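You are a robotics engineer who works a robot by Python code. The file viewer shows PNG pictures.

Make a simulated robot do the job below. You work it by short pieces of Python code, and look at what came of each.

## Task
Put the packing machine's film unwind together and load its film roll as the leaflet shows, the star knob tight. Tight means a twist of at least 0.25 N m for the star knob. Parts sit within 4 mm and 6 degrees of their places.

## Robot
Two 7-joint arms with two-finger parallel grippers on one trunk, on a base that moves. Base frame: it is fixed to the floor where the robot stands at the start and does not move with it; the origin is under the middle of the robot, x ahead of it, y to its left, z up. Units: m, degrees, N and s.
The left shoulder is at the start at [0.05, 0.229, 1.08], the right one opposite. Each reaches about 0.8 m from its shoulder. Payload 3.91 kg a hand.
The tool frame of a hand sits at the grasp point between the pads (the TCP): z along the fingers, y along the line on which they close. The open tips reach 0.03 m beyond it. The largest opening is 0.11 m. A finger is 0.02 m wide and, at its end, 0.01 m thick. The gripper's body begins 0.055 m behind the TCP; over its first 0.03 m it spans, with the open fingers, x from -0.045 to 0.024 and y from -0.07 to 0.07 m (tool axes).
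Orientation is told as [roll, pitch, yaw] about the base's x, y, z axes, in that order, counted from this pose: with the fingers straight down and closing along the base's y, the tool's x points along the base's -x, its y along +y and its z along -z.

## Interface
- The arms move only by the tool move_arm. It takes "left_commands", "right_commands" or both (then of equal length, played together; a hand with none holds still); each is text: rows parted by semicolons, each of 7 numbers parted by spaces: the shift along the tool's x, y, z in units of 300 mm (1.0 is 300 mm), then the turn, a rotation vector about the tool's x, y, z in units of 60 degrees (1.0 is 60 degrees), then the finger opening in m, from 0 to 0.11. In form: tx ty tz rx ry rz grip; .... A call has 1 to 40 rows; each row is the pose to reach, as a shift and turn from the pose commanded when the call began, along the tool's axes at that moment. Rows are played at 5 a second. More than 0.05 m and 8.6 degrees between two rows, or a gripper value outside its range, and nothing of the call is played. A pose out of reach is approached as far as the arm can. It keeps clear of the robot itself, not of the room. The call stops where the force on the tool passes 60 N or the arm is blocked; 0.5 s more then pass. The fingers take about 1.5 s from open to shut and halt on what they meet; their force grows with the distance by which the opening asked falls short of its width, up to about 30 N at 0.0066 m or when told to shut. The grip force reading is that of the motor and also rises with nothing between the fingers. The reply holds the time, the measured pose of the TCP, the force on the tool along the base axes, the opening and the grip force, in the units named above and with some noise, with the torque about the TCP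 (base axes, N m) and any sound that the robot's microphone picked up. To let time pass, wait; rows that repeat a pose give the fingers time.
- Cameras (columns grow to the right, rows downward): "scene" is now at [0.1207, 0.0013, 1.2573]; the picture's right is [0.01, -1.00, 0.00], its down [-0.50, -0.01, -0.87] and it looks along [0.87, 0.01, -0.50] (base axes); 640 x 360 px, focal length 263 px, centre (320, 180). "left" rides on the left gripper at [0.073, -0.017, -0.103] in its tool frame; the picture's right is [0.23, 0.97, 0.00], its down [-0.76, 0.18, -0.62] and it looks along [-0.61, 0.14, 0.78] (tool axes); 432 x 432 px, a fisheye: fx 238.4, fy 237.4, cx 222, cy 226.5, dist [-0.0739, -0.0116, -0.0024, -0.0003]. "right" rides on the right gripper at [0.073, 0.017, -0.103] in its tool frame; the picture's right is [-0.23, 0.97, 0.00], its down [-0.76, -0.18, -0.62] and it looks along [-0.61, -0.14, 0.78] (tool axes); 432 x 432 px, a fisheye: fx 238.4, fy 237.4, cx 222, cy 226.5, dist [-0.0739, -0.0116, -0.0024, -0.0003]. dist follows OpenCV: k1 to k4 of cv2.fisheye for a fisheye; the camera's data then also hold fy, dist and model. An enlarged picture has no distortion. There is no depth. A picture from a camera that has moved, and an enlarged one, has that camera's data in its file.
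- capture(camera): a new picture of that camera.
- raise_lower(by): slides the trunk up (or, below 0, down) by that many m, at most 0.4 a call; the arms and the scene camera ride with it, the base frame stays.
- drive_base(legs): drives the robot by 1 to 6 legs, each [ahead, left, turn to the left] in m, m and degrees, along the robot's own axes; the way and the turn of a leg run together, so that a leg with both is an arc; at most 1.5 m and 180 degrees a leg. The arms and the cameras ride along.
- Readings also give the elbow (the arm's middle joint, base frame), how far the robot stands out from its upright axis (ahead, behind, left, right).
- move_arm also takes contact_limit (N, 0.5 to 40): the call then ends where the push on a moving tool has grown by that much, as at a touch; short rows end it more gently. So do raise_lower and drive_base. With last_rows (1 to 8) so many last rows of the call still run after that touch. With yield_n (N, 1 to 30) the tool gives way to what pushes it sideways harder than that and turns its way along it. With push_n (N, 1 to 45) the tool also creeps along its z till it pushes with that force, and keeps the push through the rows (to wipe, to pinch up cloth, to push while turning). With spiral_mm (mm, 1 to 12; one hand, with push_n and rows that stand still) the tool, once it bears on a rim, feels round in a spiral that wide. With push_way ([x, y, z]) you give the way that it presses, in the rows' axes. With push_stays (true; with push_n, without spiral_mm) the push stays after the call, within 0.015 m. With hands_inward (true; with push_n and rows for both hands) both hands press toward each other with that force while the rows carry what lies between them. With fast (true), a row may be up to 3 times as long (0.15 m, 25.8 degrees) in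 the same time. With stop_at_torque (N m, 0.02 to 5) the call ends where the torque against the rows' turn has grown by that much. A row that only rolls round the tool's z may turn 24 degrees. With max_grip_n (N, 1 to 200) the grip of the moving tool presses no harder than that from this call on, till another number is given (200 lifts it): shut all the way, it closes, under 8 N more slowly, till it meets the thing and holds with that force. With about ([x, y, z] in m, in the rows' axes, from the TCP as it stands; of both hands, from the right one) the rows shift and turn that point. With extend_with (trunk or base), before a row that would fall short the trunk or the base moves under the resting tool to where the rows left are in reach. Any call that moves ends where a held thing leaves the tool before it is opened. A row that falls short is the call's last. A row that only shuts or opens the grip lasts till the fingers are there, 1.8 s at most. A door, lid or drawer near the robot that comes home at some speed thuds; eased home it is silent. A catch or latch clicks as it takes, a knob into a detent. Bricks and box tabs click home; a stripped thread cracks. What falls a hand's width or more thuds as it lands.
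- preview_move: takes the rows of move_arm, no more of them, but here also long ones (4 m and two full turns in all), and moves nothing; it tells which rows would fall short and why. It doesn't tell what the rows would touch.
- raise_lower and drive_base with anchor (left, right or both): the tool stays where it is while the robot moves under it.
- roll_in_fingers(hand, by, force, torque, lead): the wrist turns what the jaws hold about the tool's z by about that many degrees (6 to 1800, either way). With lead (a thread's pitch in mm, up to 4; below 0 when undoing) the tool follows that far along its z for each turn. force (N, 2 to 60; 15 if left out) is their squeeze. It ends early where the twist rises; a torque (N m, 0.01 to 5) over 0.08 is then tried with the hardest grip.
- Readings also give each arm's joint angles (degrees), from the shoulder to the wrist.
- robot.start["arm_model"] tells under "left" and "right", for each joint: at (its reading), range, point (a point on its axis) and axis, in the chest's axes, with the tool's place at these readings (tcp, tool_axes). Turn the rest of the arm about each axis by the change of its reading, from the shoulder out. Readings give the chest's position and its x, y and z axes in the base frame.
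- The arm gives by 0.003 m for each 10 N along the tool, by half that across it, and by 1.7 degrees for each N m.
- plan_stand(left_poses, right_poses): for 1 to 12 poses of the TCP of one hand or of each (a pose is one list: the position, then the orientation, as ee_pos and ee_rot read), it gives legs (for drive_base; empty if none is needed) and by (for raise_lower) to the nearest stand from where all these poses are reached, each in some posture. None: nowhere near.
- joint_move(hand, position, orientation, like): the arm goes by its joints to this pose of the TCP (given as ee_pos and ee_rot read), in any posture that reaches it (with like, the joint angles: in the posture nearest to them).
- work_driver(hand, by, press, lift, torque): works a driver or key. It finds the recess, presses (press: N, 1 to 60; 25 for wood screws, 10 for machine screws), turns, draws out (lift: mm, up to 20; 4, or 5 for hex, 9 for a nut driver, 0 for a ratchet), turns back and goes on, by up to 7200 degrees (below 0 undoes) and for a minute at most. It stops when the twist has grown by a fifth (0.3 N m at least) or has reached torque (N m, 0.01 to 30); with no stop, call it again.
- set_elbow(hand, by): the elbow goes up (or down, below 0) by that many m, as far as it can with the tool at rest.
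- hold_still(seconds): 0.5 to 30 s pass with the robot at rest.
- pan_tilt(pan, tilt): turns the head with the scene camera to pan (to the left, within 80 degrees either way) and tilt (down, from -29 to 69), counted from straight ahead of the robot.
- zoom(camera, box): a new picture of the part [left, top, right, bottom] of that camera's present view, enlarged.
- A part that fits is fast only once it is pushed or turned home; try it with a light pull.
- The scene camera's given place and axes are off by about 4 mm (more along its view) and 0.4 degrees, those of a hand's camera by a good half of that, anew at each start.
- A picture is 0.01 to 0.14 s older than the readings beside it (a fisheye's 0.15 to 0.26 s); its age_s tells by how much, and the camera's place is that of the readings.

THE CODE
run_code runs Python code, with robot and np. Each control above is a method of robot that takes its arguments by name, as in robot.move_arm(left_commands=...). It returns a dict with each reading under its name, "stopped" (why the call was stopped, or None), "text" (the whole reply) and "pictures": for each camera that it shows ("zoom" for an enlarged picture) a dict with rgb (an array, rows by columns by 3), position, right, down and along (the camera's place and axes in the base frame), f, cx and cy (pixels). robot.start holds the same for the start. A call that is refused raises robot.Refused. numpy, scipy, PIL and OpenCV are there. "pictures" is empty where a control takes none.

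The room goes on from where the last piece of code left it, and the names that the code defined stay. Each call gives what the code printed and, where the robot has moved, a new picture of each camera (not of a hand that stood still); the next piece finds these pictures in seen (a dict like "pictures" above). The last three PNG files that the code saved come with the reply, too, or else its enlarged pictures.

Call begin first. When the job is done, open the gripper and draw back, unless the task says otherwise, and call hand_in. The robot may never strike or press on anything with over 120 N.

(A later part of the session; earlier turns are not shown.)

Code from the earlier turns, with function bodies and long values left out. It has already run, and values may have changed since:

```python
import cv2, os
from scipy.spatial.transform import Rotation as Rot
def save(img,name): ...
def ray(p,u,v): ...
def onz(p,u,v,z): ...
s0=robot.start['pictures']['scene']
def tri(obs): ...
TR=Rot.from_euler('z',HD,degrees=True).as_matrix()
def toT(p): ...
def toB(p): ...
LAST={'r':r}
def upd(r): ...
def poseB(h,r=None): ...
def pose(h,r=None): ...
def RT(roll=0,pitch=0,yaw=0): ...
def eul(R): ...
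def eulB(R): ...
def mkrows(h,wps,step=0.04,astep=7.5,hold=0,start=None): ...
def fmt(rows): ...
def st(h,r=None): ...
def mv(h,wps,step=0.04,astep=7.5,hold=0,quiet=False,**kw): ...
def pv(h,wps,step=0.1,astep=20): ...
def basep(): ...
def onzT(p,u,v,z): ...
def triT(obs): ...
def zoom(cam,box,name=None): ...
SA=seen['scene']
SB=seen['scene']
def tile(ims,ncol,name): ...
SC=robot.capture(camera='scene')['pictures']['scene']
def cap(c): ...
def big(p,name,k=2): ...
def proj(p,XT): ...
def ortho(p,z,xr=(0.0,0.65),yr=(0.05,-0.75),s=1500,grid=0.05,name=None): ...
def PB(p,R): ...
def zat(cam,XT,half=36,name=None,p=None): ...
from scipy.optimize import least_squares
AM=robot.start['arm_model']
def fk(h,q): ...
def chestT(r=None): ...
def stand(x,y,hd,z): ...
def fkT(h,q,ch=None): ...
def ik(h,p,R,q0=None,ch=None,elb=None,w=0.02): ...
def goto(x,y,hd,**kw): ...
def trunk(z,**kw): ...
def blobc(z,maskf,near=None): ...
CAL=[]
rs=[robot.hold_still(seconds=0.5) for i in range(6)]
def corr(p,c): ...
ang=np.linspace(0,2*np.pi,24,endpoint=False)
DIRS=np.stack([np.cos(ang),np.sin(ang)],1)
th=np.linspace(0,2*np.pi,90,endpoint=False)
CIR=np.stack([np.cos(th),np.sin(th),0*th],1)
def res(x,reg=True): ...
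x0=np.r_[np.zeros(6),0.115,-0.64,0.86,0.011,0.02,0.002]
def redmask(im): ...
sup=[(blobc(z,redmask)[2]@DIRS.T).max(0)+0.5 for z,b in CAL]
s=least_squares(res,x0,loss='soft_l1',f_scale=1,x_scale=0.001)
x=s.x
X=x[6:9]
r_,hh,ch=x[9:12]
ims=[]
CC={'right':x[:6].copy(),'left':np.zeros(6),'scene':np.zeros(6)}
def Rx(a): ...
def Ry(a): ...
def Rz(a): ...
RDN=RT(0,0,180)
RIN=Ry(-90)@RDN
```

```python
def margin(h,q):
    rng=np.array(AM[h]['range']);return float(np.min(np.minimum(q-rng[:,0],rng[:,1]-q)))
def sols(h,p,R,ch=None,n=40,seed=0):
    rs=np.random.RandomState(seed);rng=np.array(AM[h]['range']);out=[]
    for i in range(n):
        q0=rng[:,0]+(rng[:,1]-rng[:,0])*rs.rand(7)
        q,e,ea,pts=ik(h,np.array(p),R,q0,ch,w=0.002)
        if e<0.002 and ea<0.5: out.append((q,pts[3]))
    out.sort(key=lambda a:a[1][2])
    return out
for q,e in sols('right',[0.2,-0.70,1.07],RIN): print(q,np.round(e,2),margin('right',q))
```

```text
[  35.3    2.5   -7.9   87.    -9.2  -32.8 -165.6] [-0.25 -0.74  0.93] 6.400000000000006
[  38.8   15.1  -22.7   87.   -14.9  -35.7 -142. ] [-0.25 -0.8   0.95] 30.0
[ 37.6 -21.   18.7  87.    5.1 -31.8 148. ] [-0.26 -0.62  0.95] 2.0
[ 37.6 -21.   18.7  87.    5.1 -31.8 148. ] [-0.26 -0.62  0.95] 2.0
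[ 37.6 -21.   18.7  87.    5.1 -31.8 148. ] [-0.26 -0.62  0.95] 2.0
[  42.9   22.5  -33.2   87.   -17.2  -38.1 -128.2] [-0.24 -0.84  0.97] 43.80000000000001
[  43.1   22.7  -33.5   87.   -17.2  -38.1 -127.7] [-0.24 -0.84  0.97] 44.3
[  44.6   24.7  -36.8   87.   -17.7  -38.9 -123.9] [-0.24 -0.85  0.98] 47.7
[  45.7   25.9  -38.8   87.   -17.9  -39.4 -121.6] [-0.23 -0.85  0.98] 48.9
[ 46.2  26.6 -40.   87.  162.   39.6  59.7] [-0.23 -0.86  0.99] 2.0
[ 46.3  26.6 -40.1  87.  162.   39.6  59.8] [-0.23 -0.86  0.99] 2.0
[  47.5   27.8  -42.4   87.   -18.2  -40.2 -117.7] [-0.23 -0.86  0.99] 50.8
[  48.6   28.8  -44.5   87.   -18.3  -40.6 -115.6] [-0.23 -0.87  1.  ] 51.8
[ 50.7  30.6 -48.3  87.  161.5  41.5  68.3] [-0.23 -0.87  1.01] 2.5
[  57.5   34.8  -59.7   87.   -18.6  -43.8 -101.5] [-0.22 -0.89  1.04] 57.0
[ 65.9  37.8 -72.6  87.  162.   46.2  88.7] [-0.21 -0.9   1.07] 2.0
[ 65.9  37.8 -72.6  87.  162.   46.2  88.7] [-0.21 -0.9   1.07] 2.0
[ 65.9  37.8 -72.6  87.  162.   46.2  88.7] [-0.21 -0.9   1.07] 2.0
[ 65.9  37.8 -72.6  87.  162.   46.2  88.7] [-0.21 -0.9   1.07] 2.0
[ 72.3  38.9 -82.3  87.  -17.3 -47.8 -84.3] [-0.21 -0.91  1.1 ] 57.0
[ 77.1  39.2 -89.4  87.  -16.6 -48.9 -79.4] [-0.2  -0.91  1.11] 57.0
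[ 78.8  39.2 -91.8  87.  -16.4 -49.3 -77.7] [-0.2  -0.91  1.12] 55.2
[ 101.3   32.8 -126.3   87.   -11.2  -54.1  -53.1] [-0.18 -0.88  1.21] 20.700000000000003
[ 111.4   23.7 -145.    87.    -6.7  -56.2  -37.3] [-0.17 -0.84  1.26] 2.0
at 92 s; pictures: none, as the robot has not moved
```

```python
def jm(h,p,R,like=None):
    pb=PB(p,R);kw={} if like is None else {'like':[float(a) for a in like]}
    upd(robot.joint_move(hand=h,position=pb[:3],orientation=pb[3:],**kw));st(h)
mv('right',[([0.02,-0.68,1.13],None)])
q,e,ea,pts=ik('right',np.array([0.05,-0.68,1.13]),RIN,[80,40,-90,110,-16,-49,-77]);print(q,e,ea,pts[3])
jm('right',[0.05,-0.68,1.13],RIN,q)
```

```text
right p [ 0.023  -0.6805  1.1302] rpy [ -0.3  75.5 179.4] F [-0.4 -0.5 -0.3] M [ 0.03 -0.01 -0.02] gap 0.1101 gf 0.1 J [134.5, 40.1, -138.6, 130.7, -159.6, 66.9, 119.1] el [-0.26 -0.92  1.33] stop None
    ["right joints allow a turn about the tool's z of: [90.0, -300.0]"]
[ 83.1  52.3 -90.6 125.6  -7.7 -73.5 -87.4] 0.0 0.0 [-0.244  -0.9618  1.1453]
code13:2: UserWarning: Gimbal lock detected. Setting third angle to zero since it is not possible to uniquely determine all angles.
  def PB(p,R): return [float(x) for x in list(toB(p))+list(eulB(R))]
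right p [ 0.0492 -0.679   1.1308] rpy [129.1  89.8 -51.1] F [ 0.9 -1.   0.9] M [-0.03 -0.01  0.03] gap 0.1101 gf 0.1 J [80.1, 52.2, -88.1, 125.4, -9.0, -73.1, -88.7] el [-0.25 -0.96  1.14] stop None
at 98 s; pictures: scene, right
```

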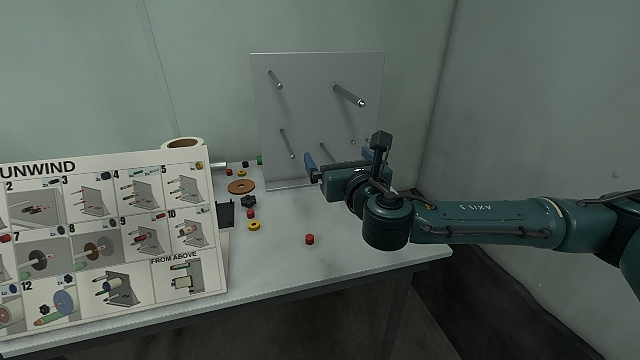

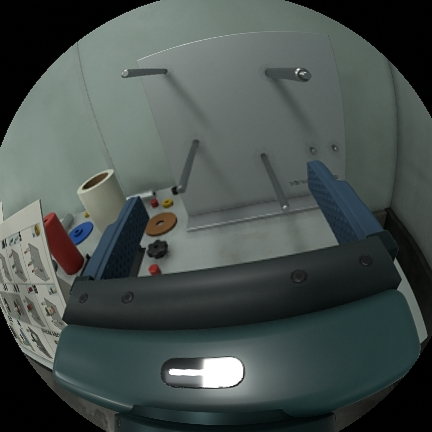

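```python
import warnings;warnings.filterwarnings('ignore')
def st(h,r=None):
    r=r or LAST['r']
    p,R=pose(h,r)
    print(h,'p',p,'z',np.round(R[:,2],3),'x',np.round(R[:,0],3),'F',np.round(TR.T@np.array(r[h+'_ft_force']),1),'M',np.round(TR.T@np.array(r[h+'_moment']),2),'gap',r[h+'_finger_gap'],'gf',r[h+'_finger_force'],'J',[int(round(a)) for a in r[h+'_joint angles']],'el',np.round(toT(r[h+'_elbow']),2),'stop',r['stopped'])
    ex=[l for l in r['text'].split('\n') if not any(l.startswith(k) for k in ('clock','left_','right_','trunk travel','robot x','stands out','chest','head pan','left joints allow','right joints allow'))]
    if ex: print('   ',ex)
def look(cam,XT,half=36,p=None):
    p=p or cap(cam)
    z=zat(cam,XT,half,p=corr(p,CC[cam]))
    return corr(z,CC[cam])
def bright(im,g=1.5): return np.clip(im*g,0,255).astype(np.uint8).copy()
PLX=0.42
SH={'S1':[0.225,-0.595,1.24],'S2':[0.225,-0.617,1.069],'S3':[0.225,-0.742,1.01],'SP':[0.225,-0.795,1.189],'T1':[0.405,-0.868,1.003],'T2':[0.405,-0.918,1.003]}
pr=cap('right');ps=cap('scene')
V1={k:look('right',v,36,pr) for k,v in SH.items()}
tile([bright(z['rgb']) for z in V1.values()],3,'a.png')
zs=zoom('scene',[240,45,420,146]);zs2=zoom('scene',[300,120,407,180])
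tile([bright(zs['rgb']),bright(zs2['rgb'])],2,'b.png')
```

```text
at 98 s; pictures: a.png, b.png
```

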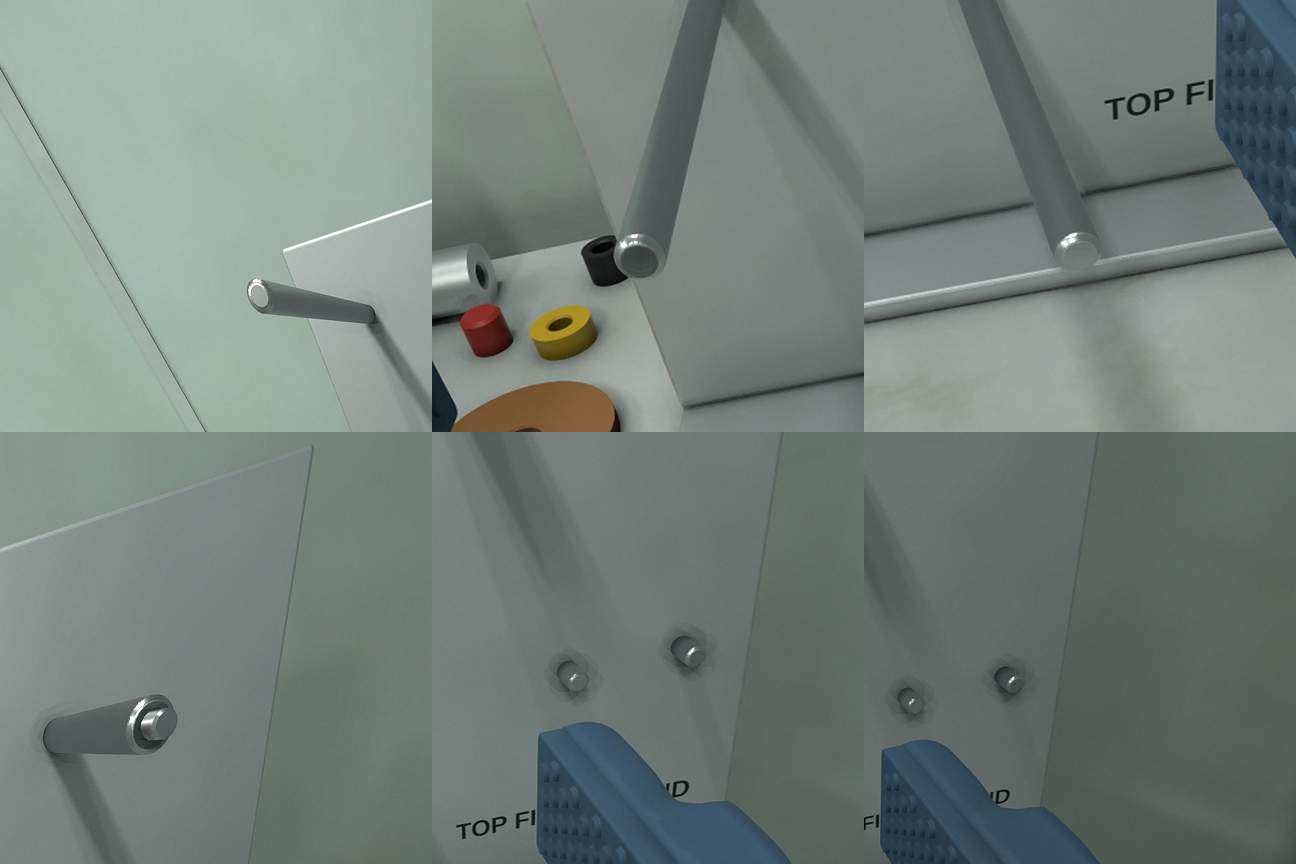

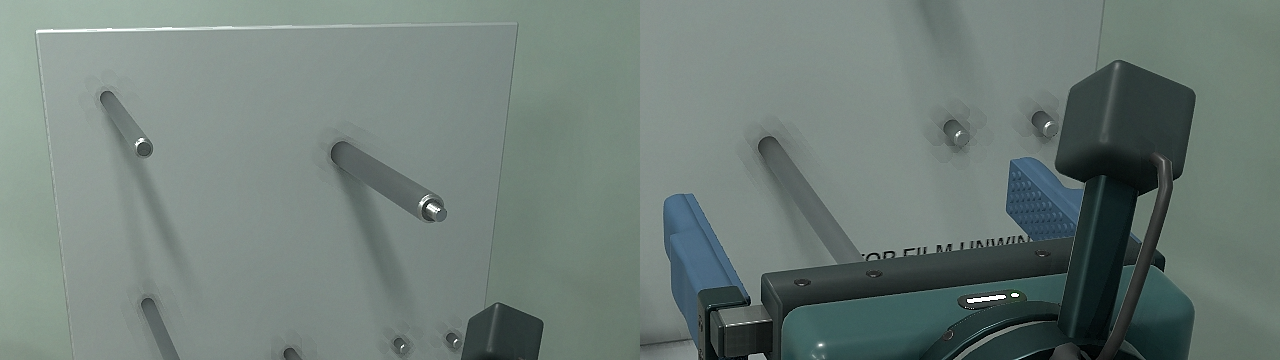

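```python
def RI(a=0): return Rx(a)@RIN
V2={}
for k,seq in [('S3',(-40,45,110)),('S2',(110,45,-40)),('S1',(-40,45,110)),('SP',(110,45,-40))]:
    t=np.array(SH[k]);V2[k]=[]
    for a in seq:
        mv('right',[([0.155,t[1],t[2]],RI(a))],hold=2,quiet=True)
        upd(robot.hold_still(seconds=0.6))
        V2[k].append(look('right',t,36))
    st('right')
tile([bright(z['rgb']) for k in ('S3','S2') for z in V2[k]],3,'a.png')
tile([bright(z['rgb']) for k in ('S1','SP') for z in V2[k]],3,'b.png')
```

```text
right p [ 0.1546 -0.7427  1.0112] z [ 1.     0.006 -0.002] x [ 0.005 -0.94  -0.342] F [ 0.1 -0.5 -0.6] M [ 0.03  0.02 -0.02] gap 0.1101 gf 0.0 J [44, 43, -55, 94, -29, -40, 17] el [-0.28 -0.92  1.01] stop None
right p [ 0.1559 -0.6172  1.0682] z [ 1.     0.001 -0.006] x [0.003 0.641 0.767] F [0.2 0.1 0.2] M [0.04 0.   0.02] gap 0.1101 gf 0.0 J [89, 30, -108, 95, -11, -66, -110] el [-0.17 -0.87  1.16] stop None
right p [ 0.1545 -0.5977  1.2404] z [ 1.    -0.006 -0.007] x [-0.008 -0.938 -0.347] F [-0.8 -0.3  0.4] M [ 0.    0.   -0.01] gap 0.1101 gf 0.2 J [69, 20, -50, 96, -4, -68, -15] el [-0.16 -0.82  1.08] stop None
right p [ 0.156  -0.7944  1.1906] z [ 1.     0.002 -0.   ] x [-0.001  0.639  0.769] F [-0.5  1.   0.4] M [ 0.01  0.01 -0.03] gap 0.1101 gf 0.2 J [94, 58, -92, 101, 3, -42, -131] el [-0.27 -0.98  1.18] stop None
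at 133 s; pictures: scene, right, a.png, b.png
```

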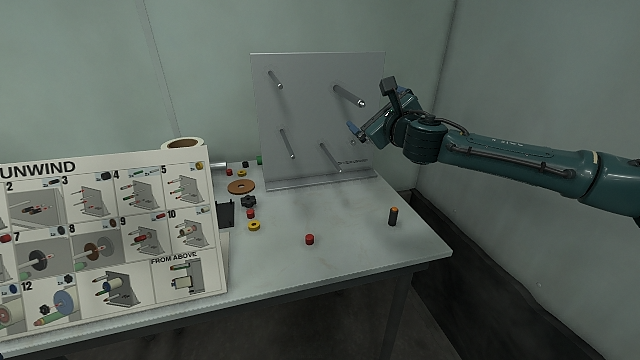

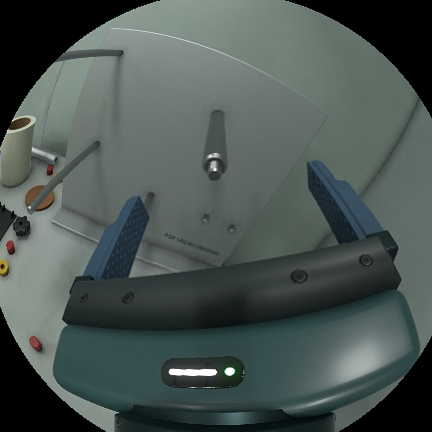

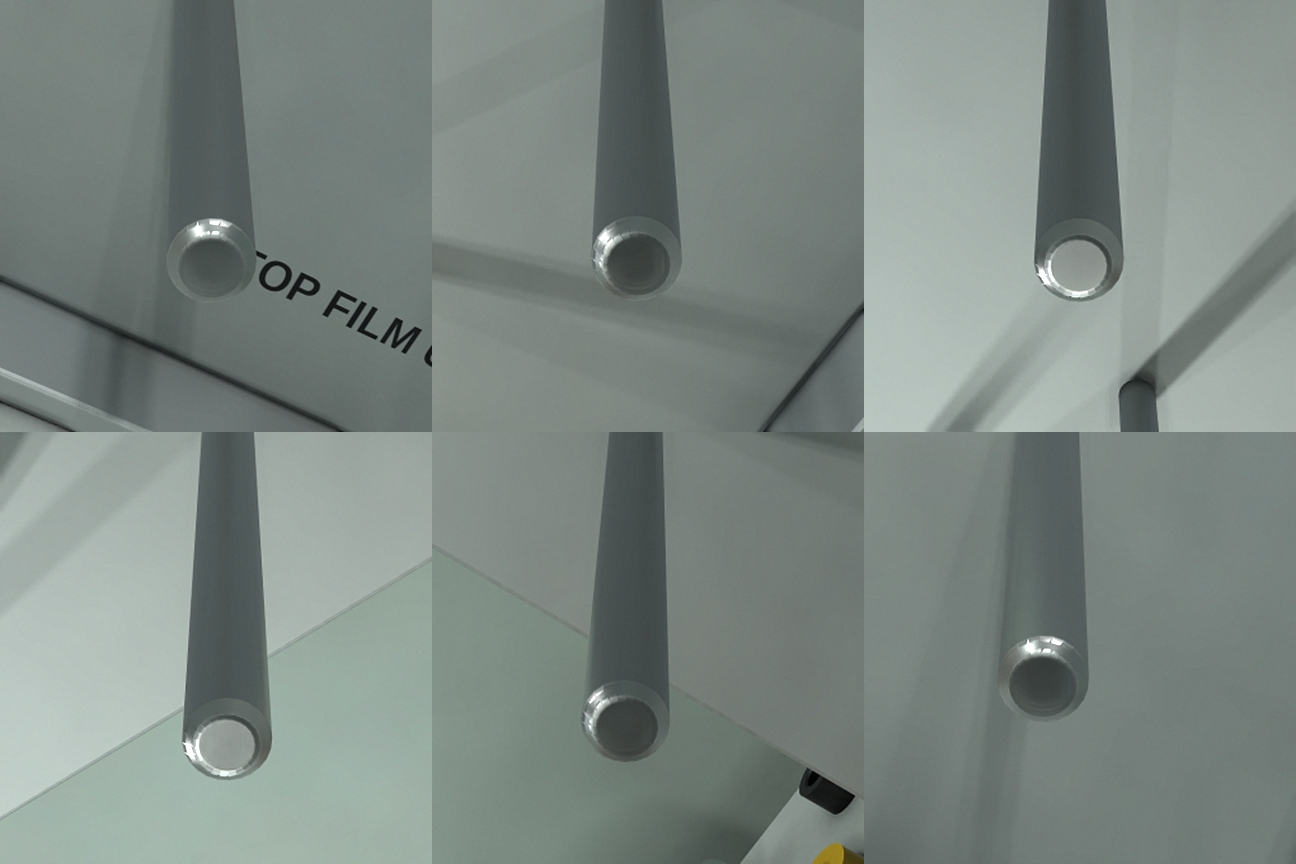

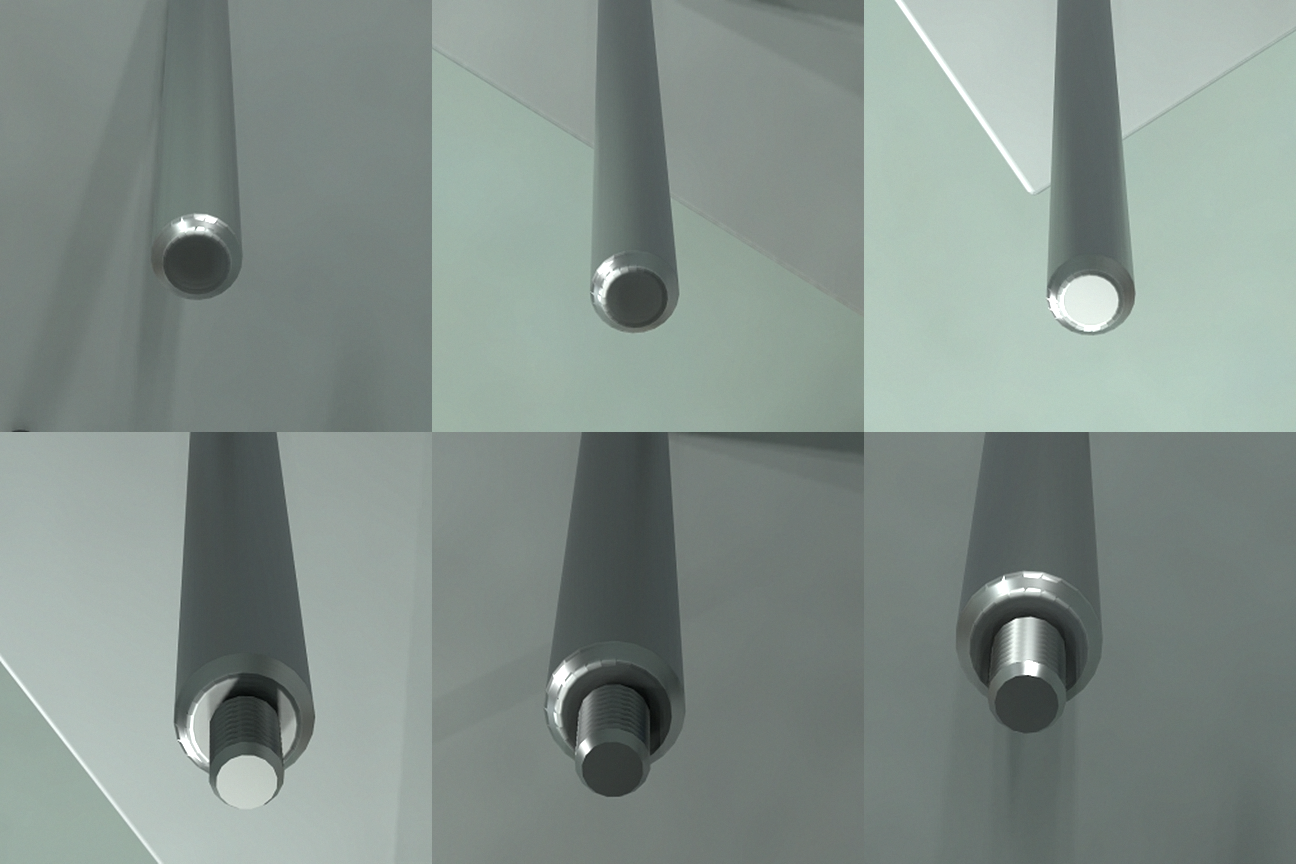

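```python
def tl(u,v): return (u%432,v%432)
tipuv={'S3':[(209,265),(637,264),(1078,265)],'S2':[(227,744),(626,726),(1042,683)],'S1':[(196,262),(635,297),(1090,299)],'SP':[(247,782),(612,769),(1026,703)]}
far={'S1':(258,294),'S2':(640,259),'S3':(1078,253),'SP':(165,723)}
for k in tipuv:
    obs=[(z,*tl(*uv)) for z,uv in zip(V2[k],tipuv[k])]
    print(k,triT(obs),triT(obs+[(V1[k],*tl(*far[k]))]))
def res2(y):
    dc=y[:6];e=[]
    for i,k in enumerate(tipuv):
        X=y[6+3*i:9+3*i]
        for z,uv in list(zip(V2[k],tipuv[k]))+[(V1[k],far[k])]:
            e+=list(proj(corr(z,dc),X)-np.array(tl(*uv)))
    c=CC['right']+dc
    e+=list(res(np.r_[c,y[18:24]])[:-6]*0.2)
    return np.r_[e,c[:3]/0.002*2,c[3:]/0.004*2]
y0=np.r_[np.zeros(6),np.concatenate([SH[k] for k in tipuv]),x[6:12]]
s2=least_squares(res2,y0,x_scale=0.001)
print(s2.x[:6]+CC['right']);print(s2.x[6:18].reshape(4,3),s2.x[18:]);print(np.round(s2.fun[:32],1))
pr=cap('right');big(pr,'a.png')
```

```text
S3 (array([ 0.2142, -0.7415,  1.0103]), array([0.0009, 0.0008, 0.0005])) (array([ 0.2127, -0.7422,  1.0104]), array([0.0012, 0.0012, 0.0006, 0.0013]))
S2 (array([ 0.2114, -0.6119,  1.07  ]), array([0.0007, 0.0009, 0.0007])) (array([ 0.2114, -0.6124,  1.0699]), array([0.0011, 0.0004, 0.0011, 0.0014]))
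S1 (array([ 0.2099, -0.5919,  1.2404]), array([0.0004, 0.0005, 0.0002])) (array([ 0.2107, -0.5923,  1.2403]), array([0.0004, 0.0007, 0.001 , 0.0016]))
SP (array([ 0.2044, -0.7872,  1.1896]), array([0.0005, 0.0006, 0.0002])) (array([ 0.2038, -0.7875,  1.1897]), array([0.0006, 0.0006, 0.0004, 0.0005]))
[ 0.0005 -0.0009  0.0005 -0.0008 -0.0068 -0.0068]
[[ 0.211  -0.7416  1.0103]
 [ 0.2085 -0.612   1.07  ]
 [ 0.207  -0.592   1.2404]
 [ 0.2014 -0.7873  1.1895]] [ 0.1038 -0.6278  0.8793  0.0107  0.0186 -0.0005]
[ 4.3 -3.3  6.1  1.8  1.   3.1 -2.7 -1.3  2.  -5.5 -5.1  3.9  4.7  0.2
 -3.5  1.3 -1.7  3.1 -4.4 -1.1 -1.  -2.8 -2.7  1.9 -3.4 -3.6 -0.7  4.2
 -0.6 -0.6 -0.1 -0.1]
at 133 s; pictures: a.png
```

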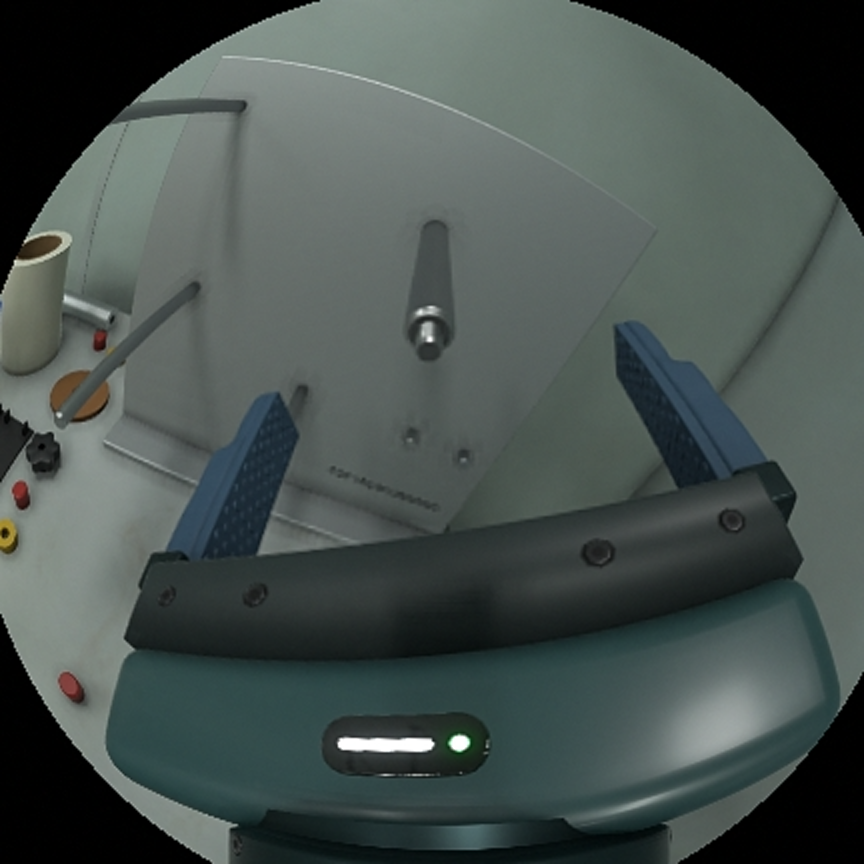

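```python
dc=s2.x[:6].copy();CC['right']=CC['right']+dc
for k in V2: V2[k]=[corr(z,dc) for z in V2[k]];
for k in V1: V1[k]=corr(V1[k],dc)
for i,k in enumerate(tipuv): SH[k]=s2.x[6+3*i:9+3*i].copy()
top={'S3':[206,202,214],'S2':[226,204,188],'S1':[198,193,220],'SP':[233,193,173]}
Ns=[]
for k in top:
    N=[]
    for z,uv,u in zip(V2[k],tipuv[k],top[k]):
        n=np.cross(ray(z,*tl(*uv))[1],ray(z,u,0)[1]);N.append(TR.T@n/np.linalg.norm(n))
    d=np.linalg.svd(np.array(N))[2][-1];print(k,d*np.sign(d[0]));Ns+=N
d=np.linalg.svd(np.array(Ns))[2][-1];print(d*np.sign(d[0]))
prc=corr(pr,CC['right'])
print('S1root',triT([(prc,243/2,104/2),(V1['S1'],370,315)]))
# move near the studs
W=[]
for p,a in [([0.16,-0.885,1.01],0),([0.30,-0.885,1.005],90),([0.30,-0.885,1.005],45)]:
    if p[0]>0.2 and not W[1:]: mv('right',[([0.16,-0.885,1.005],RI(90))],quiet=True)
    if a==45: p=[0.30,-0.895,1.02];a=120
    mv('right',[(p,RI(a))],hold=2)
    upd(robot.hold_still(seconds=0.6))
    W.append(look('right',[0.40,-0.888,1.003],45))
tile([bright(z['rgb']) for z in W],3,'a.png')
```

```text
S3 [0.9998 0.0153 0.0084]
S2 [0.9998 0.0145 0.0109]
S1 [0.9998 0.0198 0.0084]
SP [0.9998 0.0167 0.0071]
[0.9998 0.0166 0.0087]
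S1root (array([ 0.4156, -0.5898,  1.2404]), array([0.0009, 0.0009]))
right p [ 0.1602 -0.8832  1.0094] z [ 1.    -0.003 -0.003] x [0.003 0.005 1.   ] F [ 0.2 -0.6  0.2] M [ 0.   -0.01 -0.02] gap 0.1101 gf 0.1 J [54, 59, -70, 85, -41, -27, -63] el [-0.3  -0.99  1.08] stop None
right p [ 0.3026 -0.8856  1.0038] z [1.    0.003 0.003] x [ 0.003 -1.     0.   ] F [-0.3 -0.3  0.6] M [-0.01  0.02 -0.02] gap 0.1101 gf 0.0 J [63, 17, -9, 20, -47, 15, -28] el [-0.17 -0.82  1.06] stop None
right p [ 0.2991 -0.8949  1.0189] z [ 1.    -0.002 -0.   ] x [-0.002 -0.866 -0.5  ] F [0.3 0.  0.3] M [-0.01 -0.    0.  ] gap 0.1101 gf 0.1 J [62, 22, -24, 27, -40, 10, 11] el [-0.18 -0.84  1.05] stop None
at 143 s; pictures: scene, right, a.png
```

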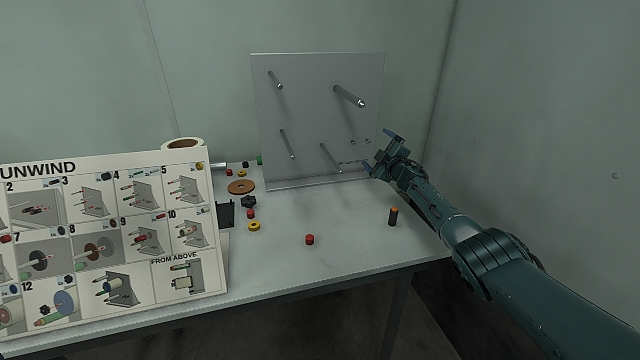

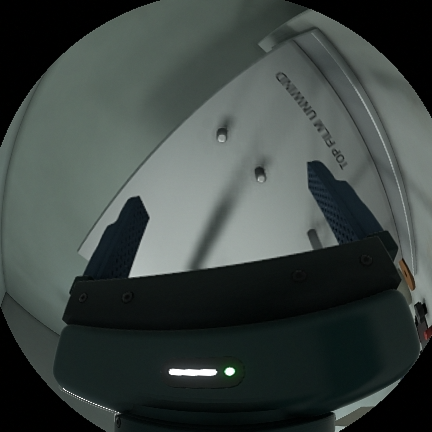

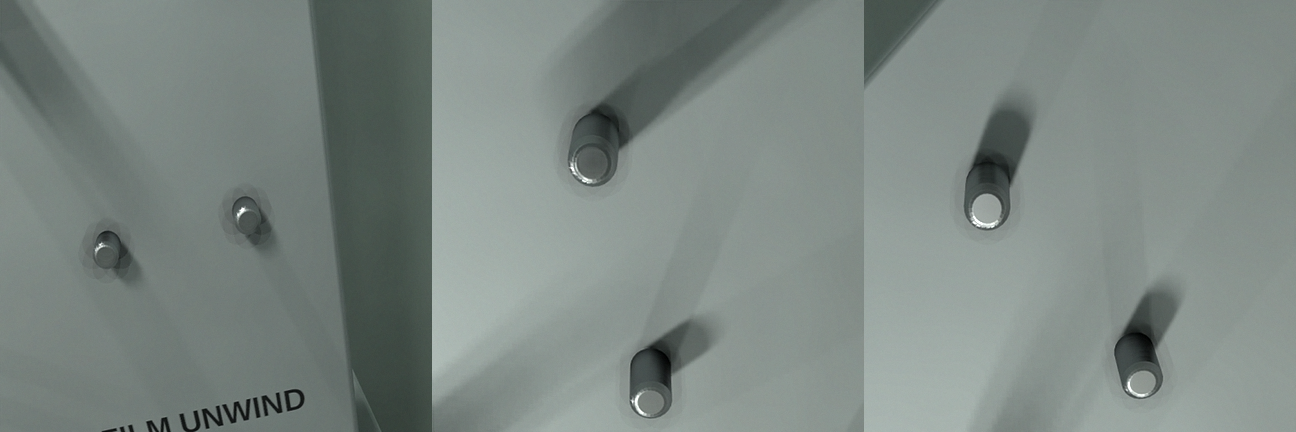

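```python
stud={'T1':[(106,254),(650,402),(1141,383)],'T2':[(248,220),(591,163),(987,209)]}
for k in stud: print(k,triT([(z,*tl(*uv)) for z,uv in zip(W,stud[k])]+[(V1[k],*tl(*{'T1':(577,682),'T2':(1015,683)}[k]))]))
def res3(y):
    dc=y[:6];e=[];d=np.array([np.cos(y[24]),np.sin(y[24]),0])
    for i,k in enumerate(tipuv):
        X=y[6+3*i:9+3*i]
        for z,uv in list(zip(V2[k],tipuv[k]))+[(V1[k],far[k])]:
            e+=list((proj(corr(z,dc),X)-np.array(tl(*uv)))/3)
        for z,uv,u in zip(V2[k],tipuv[k],top[k]):
            zz=corr(z,dc);n=np.cross(ray(zz,*tl(*uv))[1],ray(zz,u,0)[1]);n=TR.T@n/np.linalg.norm(n)
            e.append(n@d/0.002)
    for i,k in enumerate(stud):
        for z,uv in zip(W,stud[k]): e+=list((proj(corr(z,dc),y[25+3*i:28+3*i])-np.array(tl(*uv)))/3)
    c=CC['right']+dc
    e+=list(res(np.r_[c,y[18:24]])[:-6]*0.06)
    return np.r_[e,c[:3]/0.002,c[3:]/0.004]
y0=np.r_[np.zeros(6),s2.x[6:24],0.01,SH['T1'],SH['T2']]
s3=least_squares(res3,y0,x_scale=0.001)
print(s3.x[:6]+CC['right']);print(s3.x[6:18].reshape(4,3),s3.x[18:25],s3.x[25:]);print(np.round(s3.fun[:56],1))
```

```text
T1 (array([ 0.3998, -0.849 ,  1.0105]), array([0.001 , 0.0006, 0.0017, 0.0015]))
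T2 (array([ 0.4009, -0.9044,  1.0102]), array([0.0012, 0.001 , 0.0013, 0.0012]))
[-0.0006 -0.0004  0.0002  0.0008 -0.0021 -0.0006]
[[ 0.2105 -0.7417  1.0103]
 [ 0.2082 -0.612   1.07  ]
 [ 0.2067 -0.592   1.2404]
 [ 0.2008 -0.7873  1.1896]] [ 0.1039 -0.6278  0.8796  0.0108  0.0186 -0.0004  0.0092] [ 0.3987 -0.85    1.0108  0.3994 -0.9055  1.0103]
[ 1.7 -0.9  2.2  0.6  0.3  1.1 -1.7 -0.7 -2.   0.8 -0.8  0.7 -2.  -1.6
  1.1  1.9 -0.  -2.   1.   1.4  1.3 -1.8 -0.4  1.  -1.4 -0.4 -0.2 -0.9
 -1.7  1.   1.8  1.1 -0.2 -1.1 -1.  -0.1  1.5  0.2 -0.1 -1.  -0.1 -0.4
 -0.1  0.2  0.4 -0.3 -0.5 -0.1  0.8  0.   0.6 -0.5 -0.   0.3  0.3 -0.2]
at 143 s; pictures: none, as the robot has not moved
```

```python
dc=s3.x[:6].copy();CC['right']=CC['right']+dc
for i,k in enumerate(tipuv): SH[k]=s3.x[6+3*i:9+3*i].copy()
SH['T1']=s3.x[25:28].copy();SH['T2']=s3.x[28:31].copy()
YAW=0.55;AX=Rz(YAW)@np.array([1.,0,0])
def RI(a=0): return Rz(YAW)@Rx(a)@RIN
mv('right',[([0.14,-0.89,1.03],RI(90)),([0.05,-0.86,1.08],RI(90))])
mv('right',[([0.0,-0.86,1.03],RT(0,0,90))])
goto(-0.37,-0.50,0)
pr=corr(cap('right'),CC['right']);big(pr,'a.png');st('right')
```

```text
right p [ 0.0513 -0.8608  1.0802] z [1.    0.009 0.002] x [ 0.009 -1.     0.002] F [ 0.4 -0.   0.7] M [-0.01 -0.    0.01] gap 0.1101 gf 0.1 J [44, 78, -58, 118, -24, -38, 12] el [-0.39 -1.03  1.13] stop None
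right p [-0.001  -0.8588  1.0296] z [-0.002  0.003 -1.   ] x [ 0.005 -1.    -0.003] F [ 0.9 -0.1  0.1] M [-0.01  0.01  0.  ] gap 0.1101 gf 0.1 J [81, 58, -69, 87, 85, -104, -62] el [-0.27 -0.98  1.15] stop None
base (array([-0.366 , -0.5018]), -0.09999999999999432) None [0.567, 0.295, 0.57, 0.547]
right p [ 0.1299 -0.8605  1.0285] z [-0.002  0.002 -1.   ] x [ 0.005 -1.    -0.002] F [-0.1  0.2 -0.6] M [-0.01 -0.02  0.01] gap 0.1101 gf 0.1 J [81, 58, -69, 87, 85, -104, -62] el [-0.14 -0.98  1.15] stop None
at 151 s; pictures: scene, right, left, a.png
```

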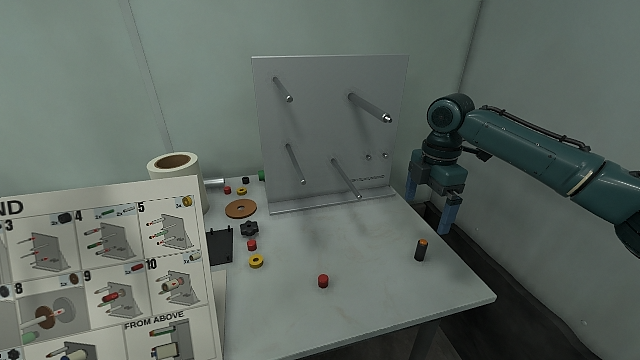

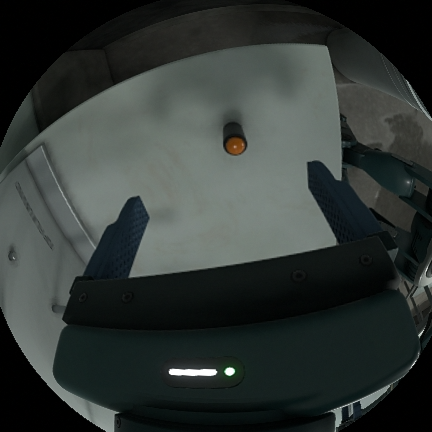

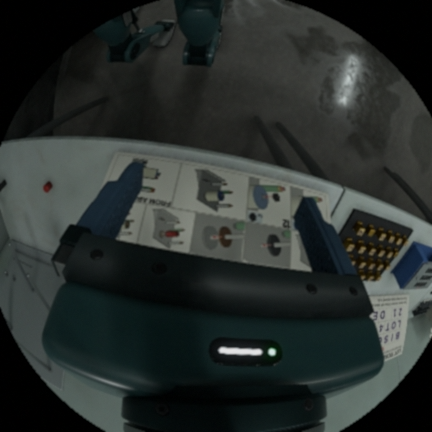

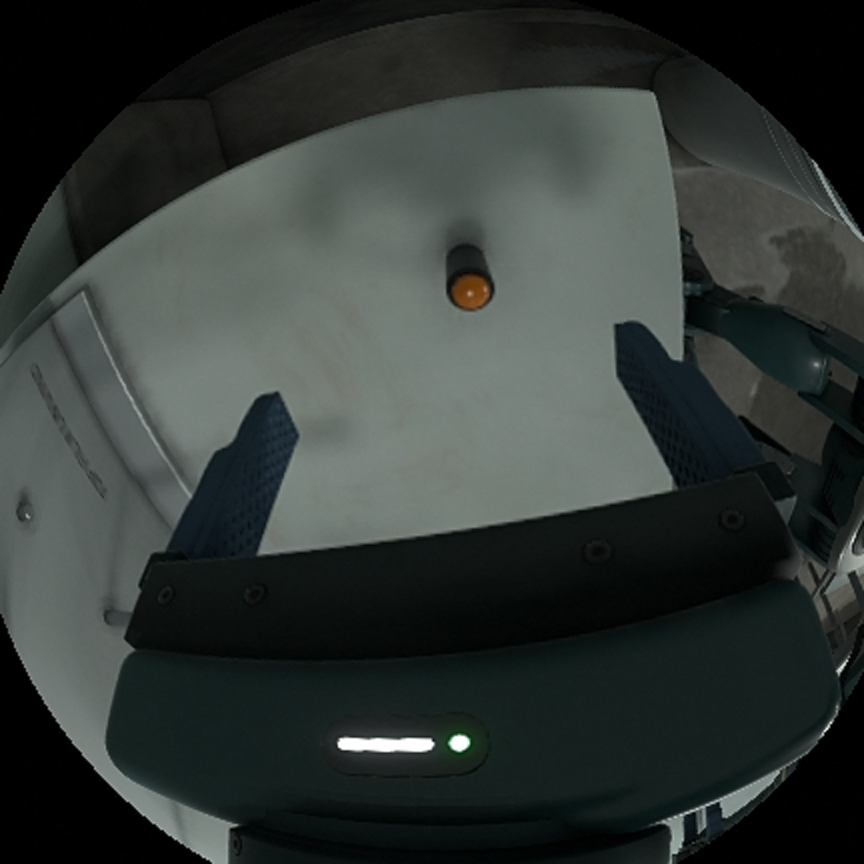

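```python
def vline(obs):
    A=np.zeros((2,2));b=np.zeros(2)
    for p,u,v in obs:
        o,d=ray(p,u,v);o=toT(o)[:2];d=(TR.T@d)[:2];d/=np.linalg.norm(d)
        M=np.eye(2)-np.outer(d,d);A+=M;b+=M@o
    return np.linalg.solve(A,b)
ps=cap('scene')
im=bright(ps['rgb'],1.8);tile([im,bright(SA['rgb'],1.8),bright(SC['rgb'],1.8),bright(s0['rgb'],1.8)],2,'b.png')
TZ=0.879
P=onzT(pr,470/2,291/2,TZ+0.055);print(P)
Z1=look('right',P-[0,0,0.025],36)
mv('right',[([0.10,-0.88,1.0],RT(0,0,20))],hold=2);upd(robot.hold_still(seconds=0.6))
Z2=look('right',P-[0,0,0.025],40)
tile([bright(Z1['rgb'],2),bright(Z2['rgb'],2)],2,'a.png')
```

```text
[ 0.1183 -0.8649  0.934 ]
right p [ 0.0987 -0.8803  1.0011] z [ 0.002 -0.001 -1.   ] x [-0.938 -0.345 -0.002] F [-0.4  0.2 -0.2] M [-0.03  0.01 -0.02] gap 0.1101 gf 0.0 J [78, 65, -70, 95, 86, -100, 8] el [-0.17 -1.    1.14] stop None
at 154 s; pictures: scene, right, b.png, a.png
```

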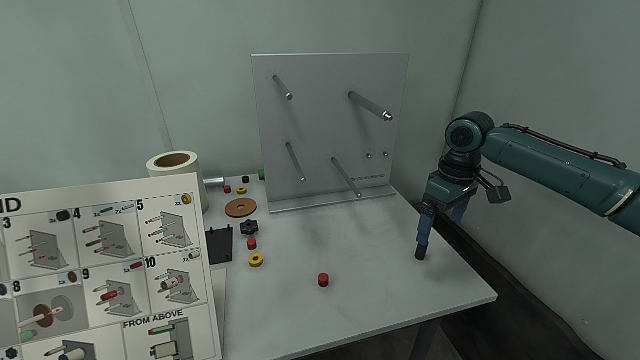

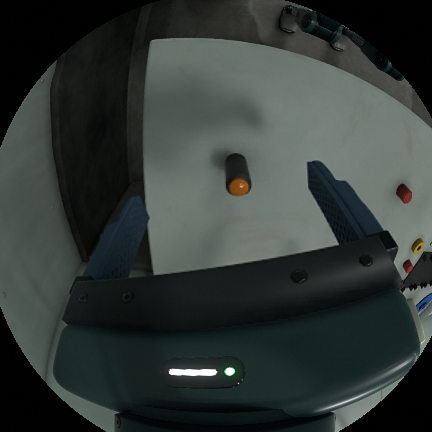

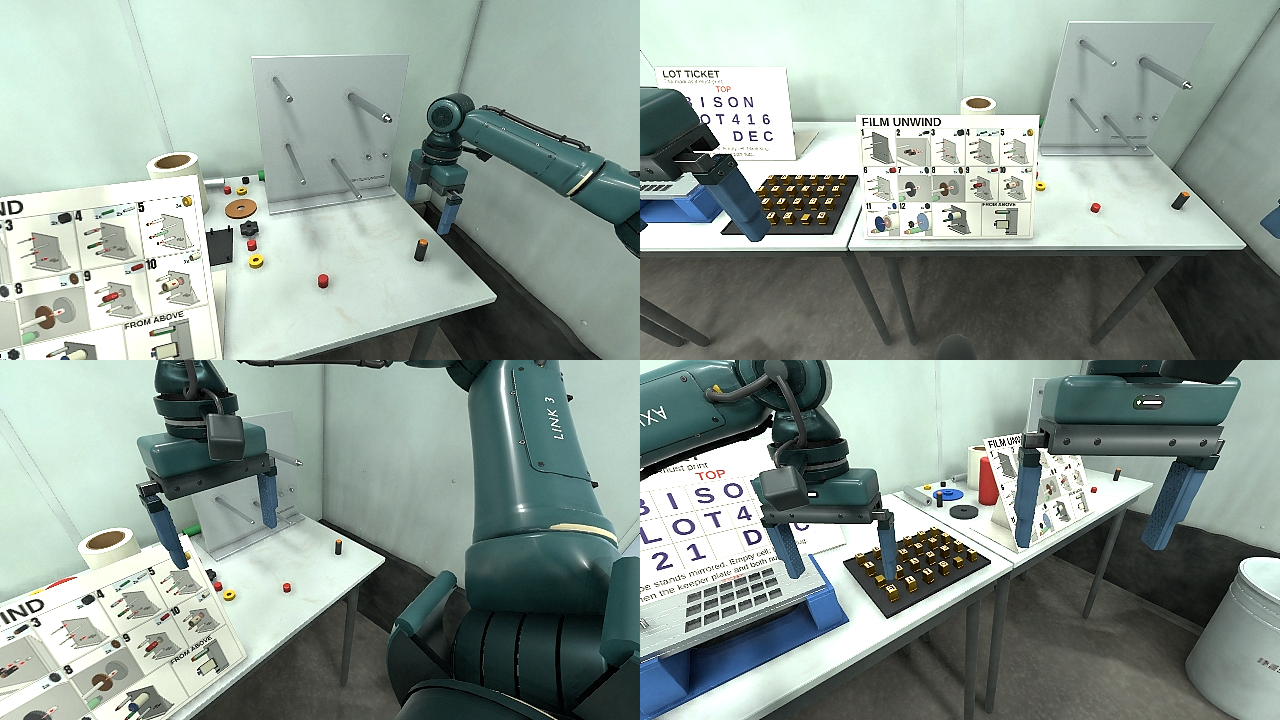

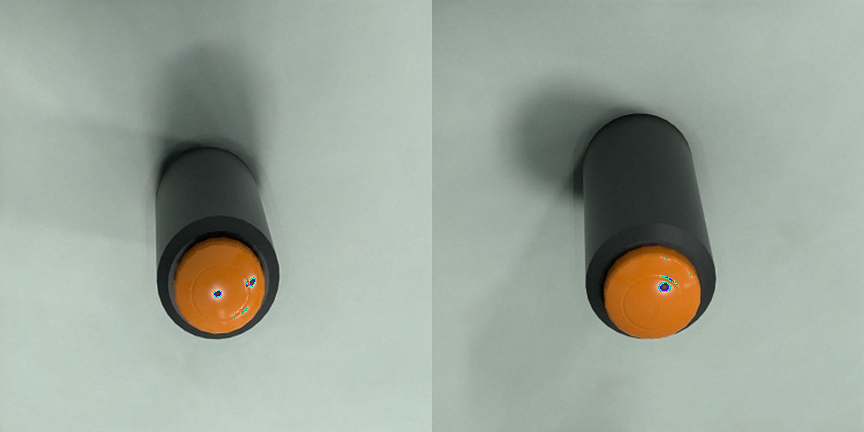

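```python
def bright(im,g=1.5): return np.clip(im.astype(float)*g,0,255).astype(np.uint8).copy()
print('seam',vline([(ps,146,70),(SA,322,60),(SC,44,110)]),'corner',vline([(ps,466,70),(SC,323,80),(SA,605,85)]))
P,e=triT([(Z1,218,277),(Z2,219,281)]);print(P,e)
print('dia',np.linalg.norm(onzT(Z1,157,277,P[2])-onzT(Z1,280,277,P[2])),np.linalg.norm(onzT(Z2,153,281,P[2])-onzT(Z2,285,281,P[2])))
print('ticket',triT([(SA,146,67),(SB,117,61)]),triT([(SA,156,160),(SB,114,169)]))
print('plate TL',triT([(SA,428,22),(ps,251,56)]),'TR',triT([(SA,574,22),(ps,409,55)]),'table corner',onzT(ps,497,296,TZ))
SENS=P
```

```text
seam [ 0.6264 -0.2643] corner [ 0.3854 -1.0907]
[ 0.1178 -0.8643  0.9286] [0.0001 0.0001]
dia 0.021874974938010407 0.02230891948823744
ticket (array([0.4875, 0.3173, 1.15  ]), array([0.0005, 0.0005])) (array([0.3329, 0.3156, 0.8895]), array([0.0002, 0.0002]))
plate TL (array([ 0.4131, -0.5421,  1.2914]), array([0.0024, 0.0024])) TR (array([ 0.4202, -0.9432,  1.2873]), array([0.0005, 0.0005])) table corner [-0.0108 -0.9585  0.879 ]
at 154 s; pictures: none, as the robot has not moved
```

```python
def sd_box(P,lo,hi):
    lo=np.array(lo);hi=np.array(hi);q=np.abs(P-(lo+hi)/2)-(hi-lo)/2
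    return np.linalg.norm(np.maximum(q,0),axis=1)+np.minimum(q.max(1),0)
def sd_cyl(P,a,b,r):
    a=np.array(a,float);b=np.array(b,float);L=np.linalg.norm(b-a);d=(b-a)/L
    t=(P-a)@d;rr=np.linalg.norm(P-a-np.outer(t,d),axis=1)
    q=np.stack([rr-r,np.abs(t-L/2)-L/2],1)
    return np.linalg.norm(np.maximum(q,0),axis=1)+np.minimum(q.max(1),0)
def sd_prism(P,poly,y0,y1):
    V=np.array(poly,float);Q=P[:,[0,2]];d=np.full(len(P),1e9);ins=np.ones(len(P),bool)
    for i in range(len(V)):
        a=V[i];e=V[(i+1)%len(V)]-a;w=Q-a;t=np.clip(w@e/(e@e),0,1)
        d=np.minimum(d,np.linalg.norm(w-np.outer(t,e),axis=1));ins&=(e[0]*w[:,1]-e[1]*w[:,0])>0
    q=np.stack([np.where(ins,-d,d),np.abs(P[:,1]-(y0+y1)/2)-abs(y1-y0)/2],1)
    return np.linalg.norm(np.maximum(q,0),axis=1)+np.minimum(q.max(1),0)
def up(x,y,r,h): return ('cyl',[x,y,TZ],[x,y,TZ+h],r)
def plx(y): return 0.4156+0.009*(-0.59-y)
def root(k): 
    t=SH[k];return t+AX*(plx(t[1])-t[0])
ENV={'table':('box',[-0.012,-0.96,0.80],[0.63,3,TZ]),
 'leaflet':('prism',[(0.008,TZ),(0.19,TZ),(0.162,1.147),(0.15,1.15)],-0.438,-0.003),
 'ticket':('prism',[(0.33,TZ),(0.52,TZ),(0.49,1.155)],0.31,0.76),
 'plate':('box',[0.415,-0.944,TZ],[0.43,-0.541,1.292]),
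 'foot':('box',[0.365,-0.944,TZ],[0.535,-0.541,0.892]),
 'gusset':('prism',[(0.425,TZ),(0.53,TZ),(0.425,1.15)],-0.58,-0.565),
 'wall':('box',[0.645,-3,0],[1,3,3]),'side':('box',[-3,-2,0],[1,-1.28,3]),
 'mandrel':up(0.302,-0.203,0.036,0.162),'roll':up(0.45,-0.305,0.058,0.162),
 'sensA':up(0.385,-0.04,0.011,0.056)}
for k in ('S1','S2','S3'): ENV[k]=('cyl',SH[k],root(k),0.006)
ENV['SP']=('cyl',SH['SP'],root('SP'),0.01)
for k in ('T1','T2'): ENV[k]=('cyl',SH[k],root(k),0.006)
SD={'box':sd_box,'cyl':sd_cyl,'prism':sd_prism}
def boxpts(lo,hi,s=0.008):
    ax=[np.linspace(l,h,max(2,int(np.ceil((h-l)/s))+1)) for l,h in zip(lo,hi)]
    G=np.stack(np.meshgrid(*ax,indexing='ij'),-1).reshape(-1,3)
    return G[(np.isclose(G,lo)|np.isclose(G,hi)).any(1)]
def handpts(h,g):
    sg=1 if h=='right' else -1
    d={}
    f=np.vstack([boxpts([-0.01,g/2,0.005],[0.01,g/2+0.010,0.03],0.005),boxpts([-0.01,g/2,-0.055],[0.01,g/2+0.018,0.005])])
    d['fing']=(np.vstack([f,f*[1,-1,1]]),0)
    w=max(0.072,g/2+0.022)
    d['body']=(np.vstack([boxpts([-0.045,-w,-0.085],[0.024,w,-0.055],0.01),boxpts([-0.045,-0.078,-0.125],[0.032,0.078,-0.085],0.01)]),0)
    d['cam']=(np.vstack([boxpts([0.055,sg*0.018-0.022,-0.14],[0.105,sg*0.018+0.022,-0.092],0.01),boxpts([0.03,sg*0.01-0.012,-0.165],[0.09,sg*0.01+0.012,-0.125],0.012)]),0)
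    d['wrist']=(np.array([[0,0,z] for z in (-0.14,-0.16,-0.19)]),0.052)
    return d
HP={}
def clear(h,p,R,g,pts=None,ign=(),extra=None):
    key=(h,round(g,3))
    if key not in HP: HP[key]=handpts(h,g)
    items={k:(v[0]@R.T+p,v[1]) for k,v in HP[key].items()}
    if extra is not None: items['held']=(extra@R.T+p,0)
    if pts is not None:
        items['upper']=(np.linspace(pts[1],pts[3],10),0.062);items['fore']=(np.linspace(pts[3],pts[5],10),0.048)
    out=[]
    for n,e in ENV.items():
        if n in ign: continue
        for k,(P,r) in items.items():
            if (n,k) in ign: continue
            out.append((round(float(SD[e[0]](P,*e[1:]).min()-r),4),n,k))
    out.sort();return out
HELD={'right':None,'left':None}
def path(h,wps,ign=(),q0=None,ch=None,start=None,arm=True,step=0.02,show=True):
    p0,Rr=start or pose(h);rows=mkrows(h,wps,step,7.5,start=(p0,Rr));best={};q=q0;bad=0;mg=999
    for i,r in enumerate(rows):
        p=p0+Rr@np.array(r[:3])*0.3;R=Rr@Rot.from_rotvec(np.radians(np.array(r[3:6])*60)).as_matrix()
        pts=None
        if arm:
            q,e,ea,pts=ik(h,p,R,q,ch);bad=max(bad,e+ea/500);mg=min(mg,margin(h,q))
        for d,n,k in clear(h,p,R,r[6],pts,ign,HELD[h])[:4]:
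            if (n,k) not in best or d<best[(n,k)][0]: best[(n,k)]=(d,i)
    o=sorted((v[0],k,v[1]) for k,v in best.items())
    if show: print('path',len(rows),o[:3],'ikerr',round(bad,3),'margin',round(mg),'q',q)
    return o[0][0],bad,q
def go(h,wps,mind=0.004,ign=(),**kw):
    d,bad,q=path(h,wps,ign,show=False)
    if d<mind or bad>0.004:
        path(h,wps,ign);raise Exception('path not clear')
    r=mv(h,wps,**kw)
    if r['stopped'] and not any(k in kw for k in ('contact_limit','push_n','stop_at_torque')): raise Exception('stopped: '+str(r['stopped']))
    return r
def settle(h,p,R,tol=0.0004,n=3,**kw):
    for i in range(n):
        pp,RR=pose(h)
        if np.linalg.norm(pp-p)<tol and np.degrees(Rot.from_matrix(RR.T@R).magnitude())<0.25: break
        mv(h,[(p,R)],hold=2,quiet=True,**kw)
    st(h)
Rg=RT(0,0,90)
go('right',[([SENS[0],SENS[1],1.0],Rg,0.05)],hold=4)
pg=np.array([SENS[0],SENS[1],TZ+0.012+0.03])
go('right',[(pg+[0,0,0.03],Rg),(pg,Rg)],step=0.015,hold=2)
settle('right',pg,Rg)
Z1=look('right',[SENS[0],SENS[1],0.91],70);save(bright(Z1['rgb'],1.8),'a.png')
```

```text
right p [ 0.1191 -0.8646  1.0004] z [-0.003  0.002 -1.   ] x [-0.002 -1.    -0.002] F [ 0.6  0.7 -0.2] M [-0.01 -0.    0.  ] gap 0.0502 gf 0.1 J [78, 60, -70, 91, 84, -100, -61] el [-0.15 -0.99  1.14] stop None
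right p [ 0.1174 -0.8637  0.9201] z [-0.003  0.002 -1.   ] x [-0.002 -1.    -0.002] F [-0.4 -0.2  0. ] M [-0.01 -0.02 -0.01] gap 0.0502 gf 0.1 J [69, 60, -72, 90, 80, -90, -62] el [-0.16 -0.99  1.12] stop None
right p [ 0.1158 -0.865   0.9205] z [ 0.007 -0.    -1.   ] x [-0.007 -1.     0.   ] F [ 0.2 -0.5 -0.5] M [-0.02  0.01 -0.01] gap 0.0502 gf 0.2 J [69, 61, -72, 91, 80, -89, -61] el [-0.16 -0.99  1.12] stop None
at 161 s; pictures: scene, right, a.png
```

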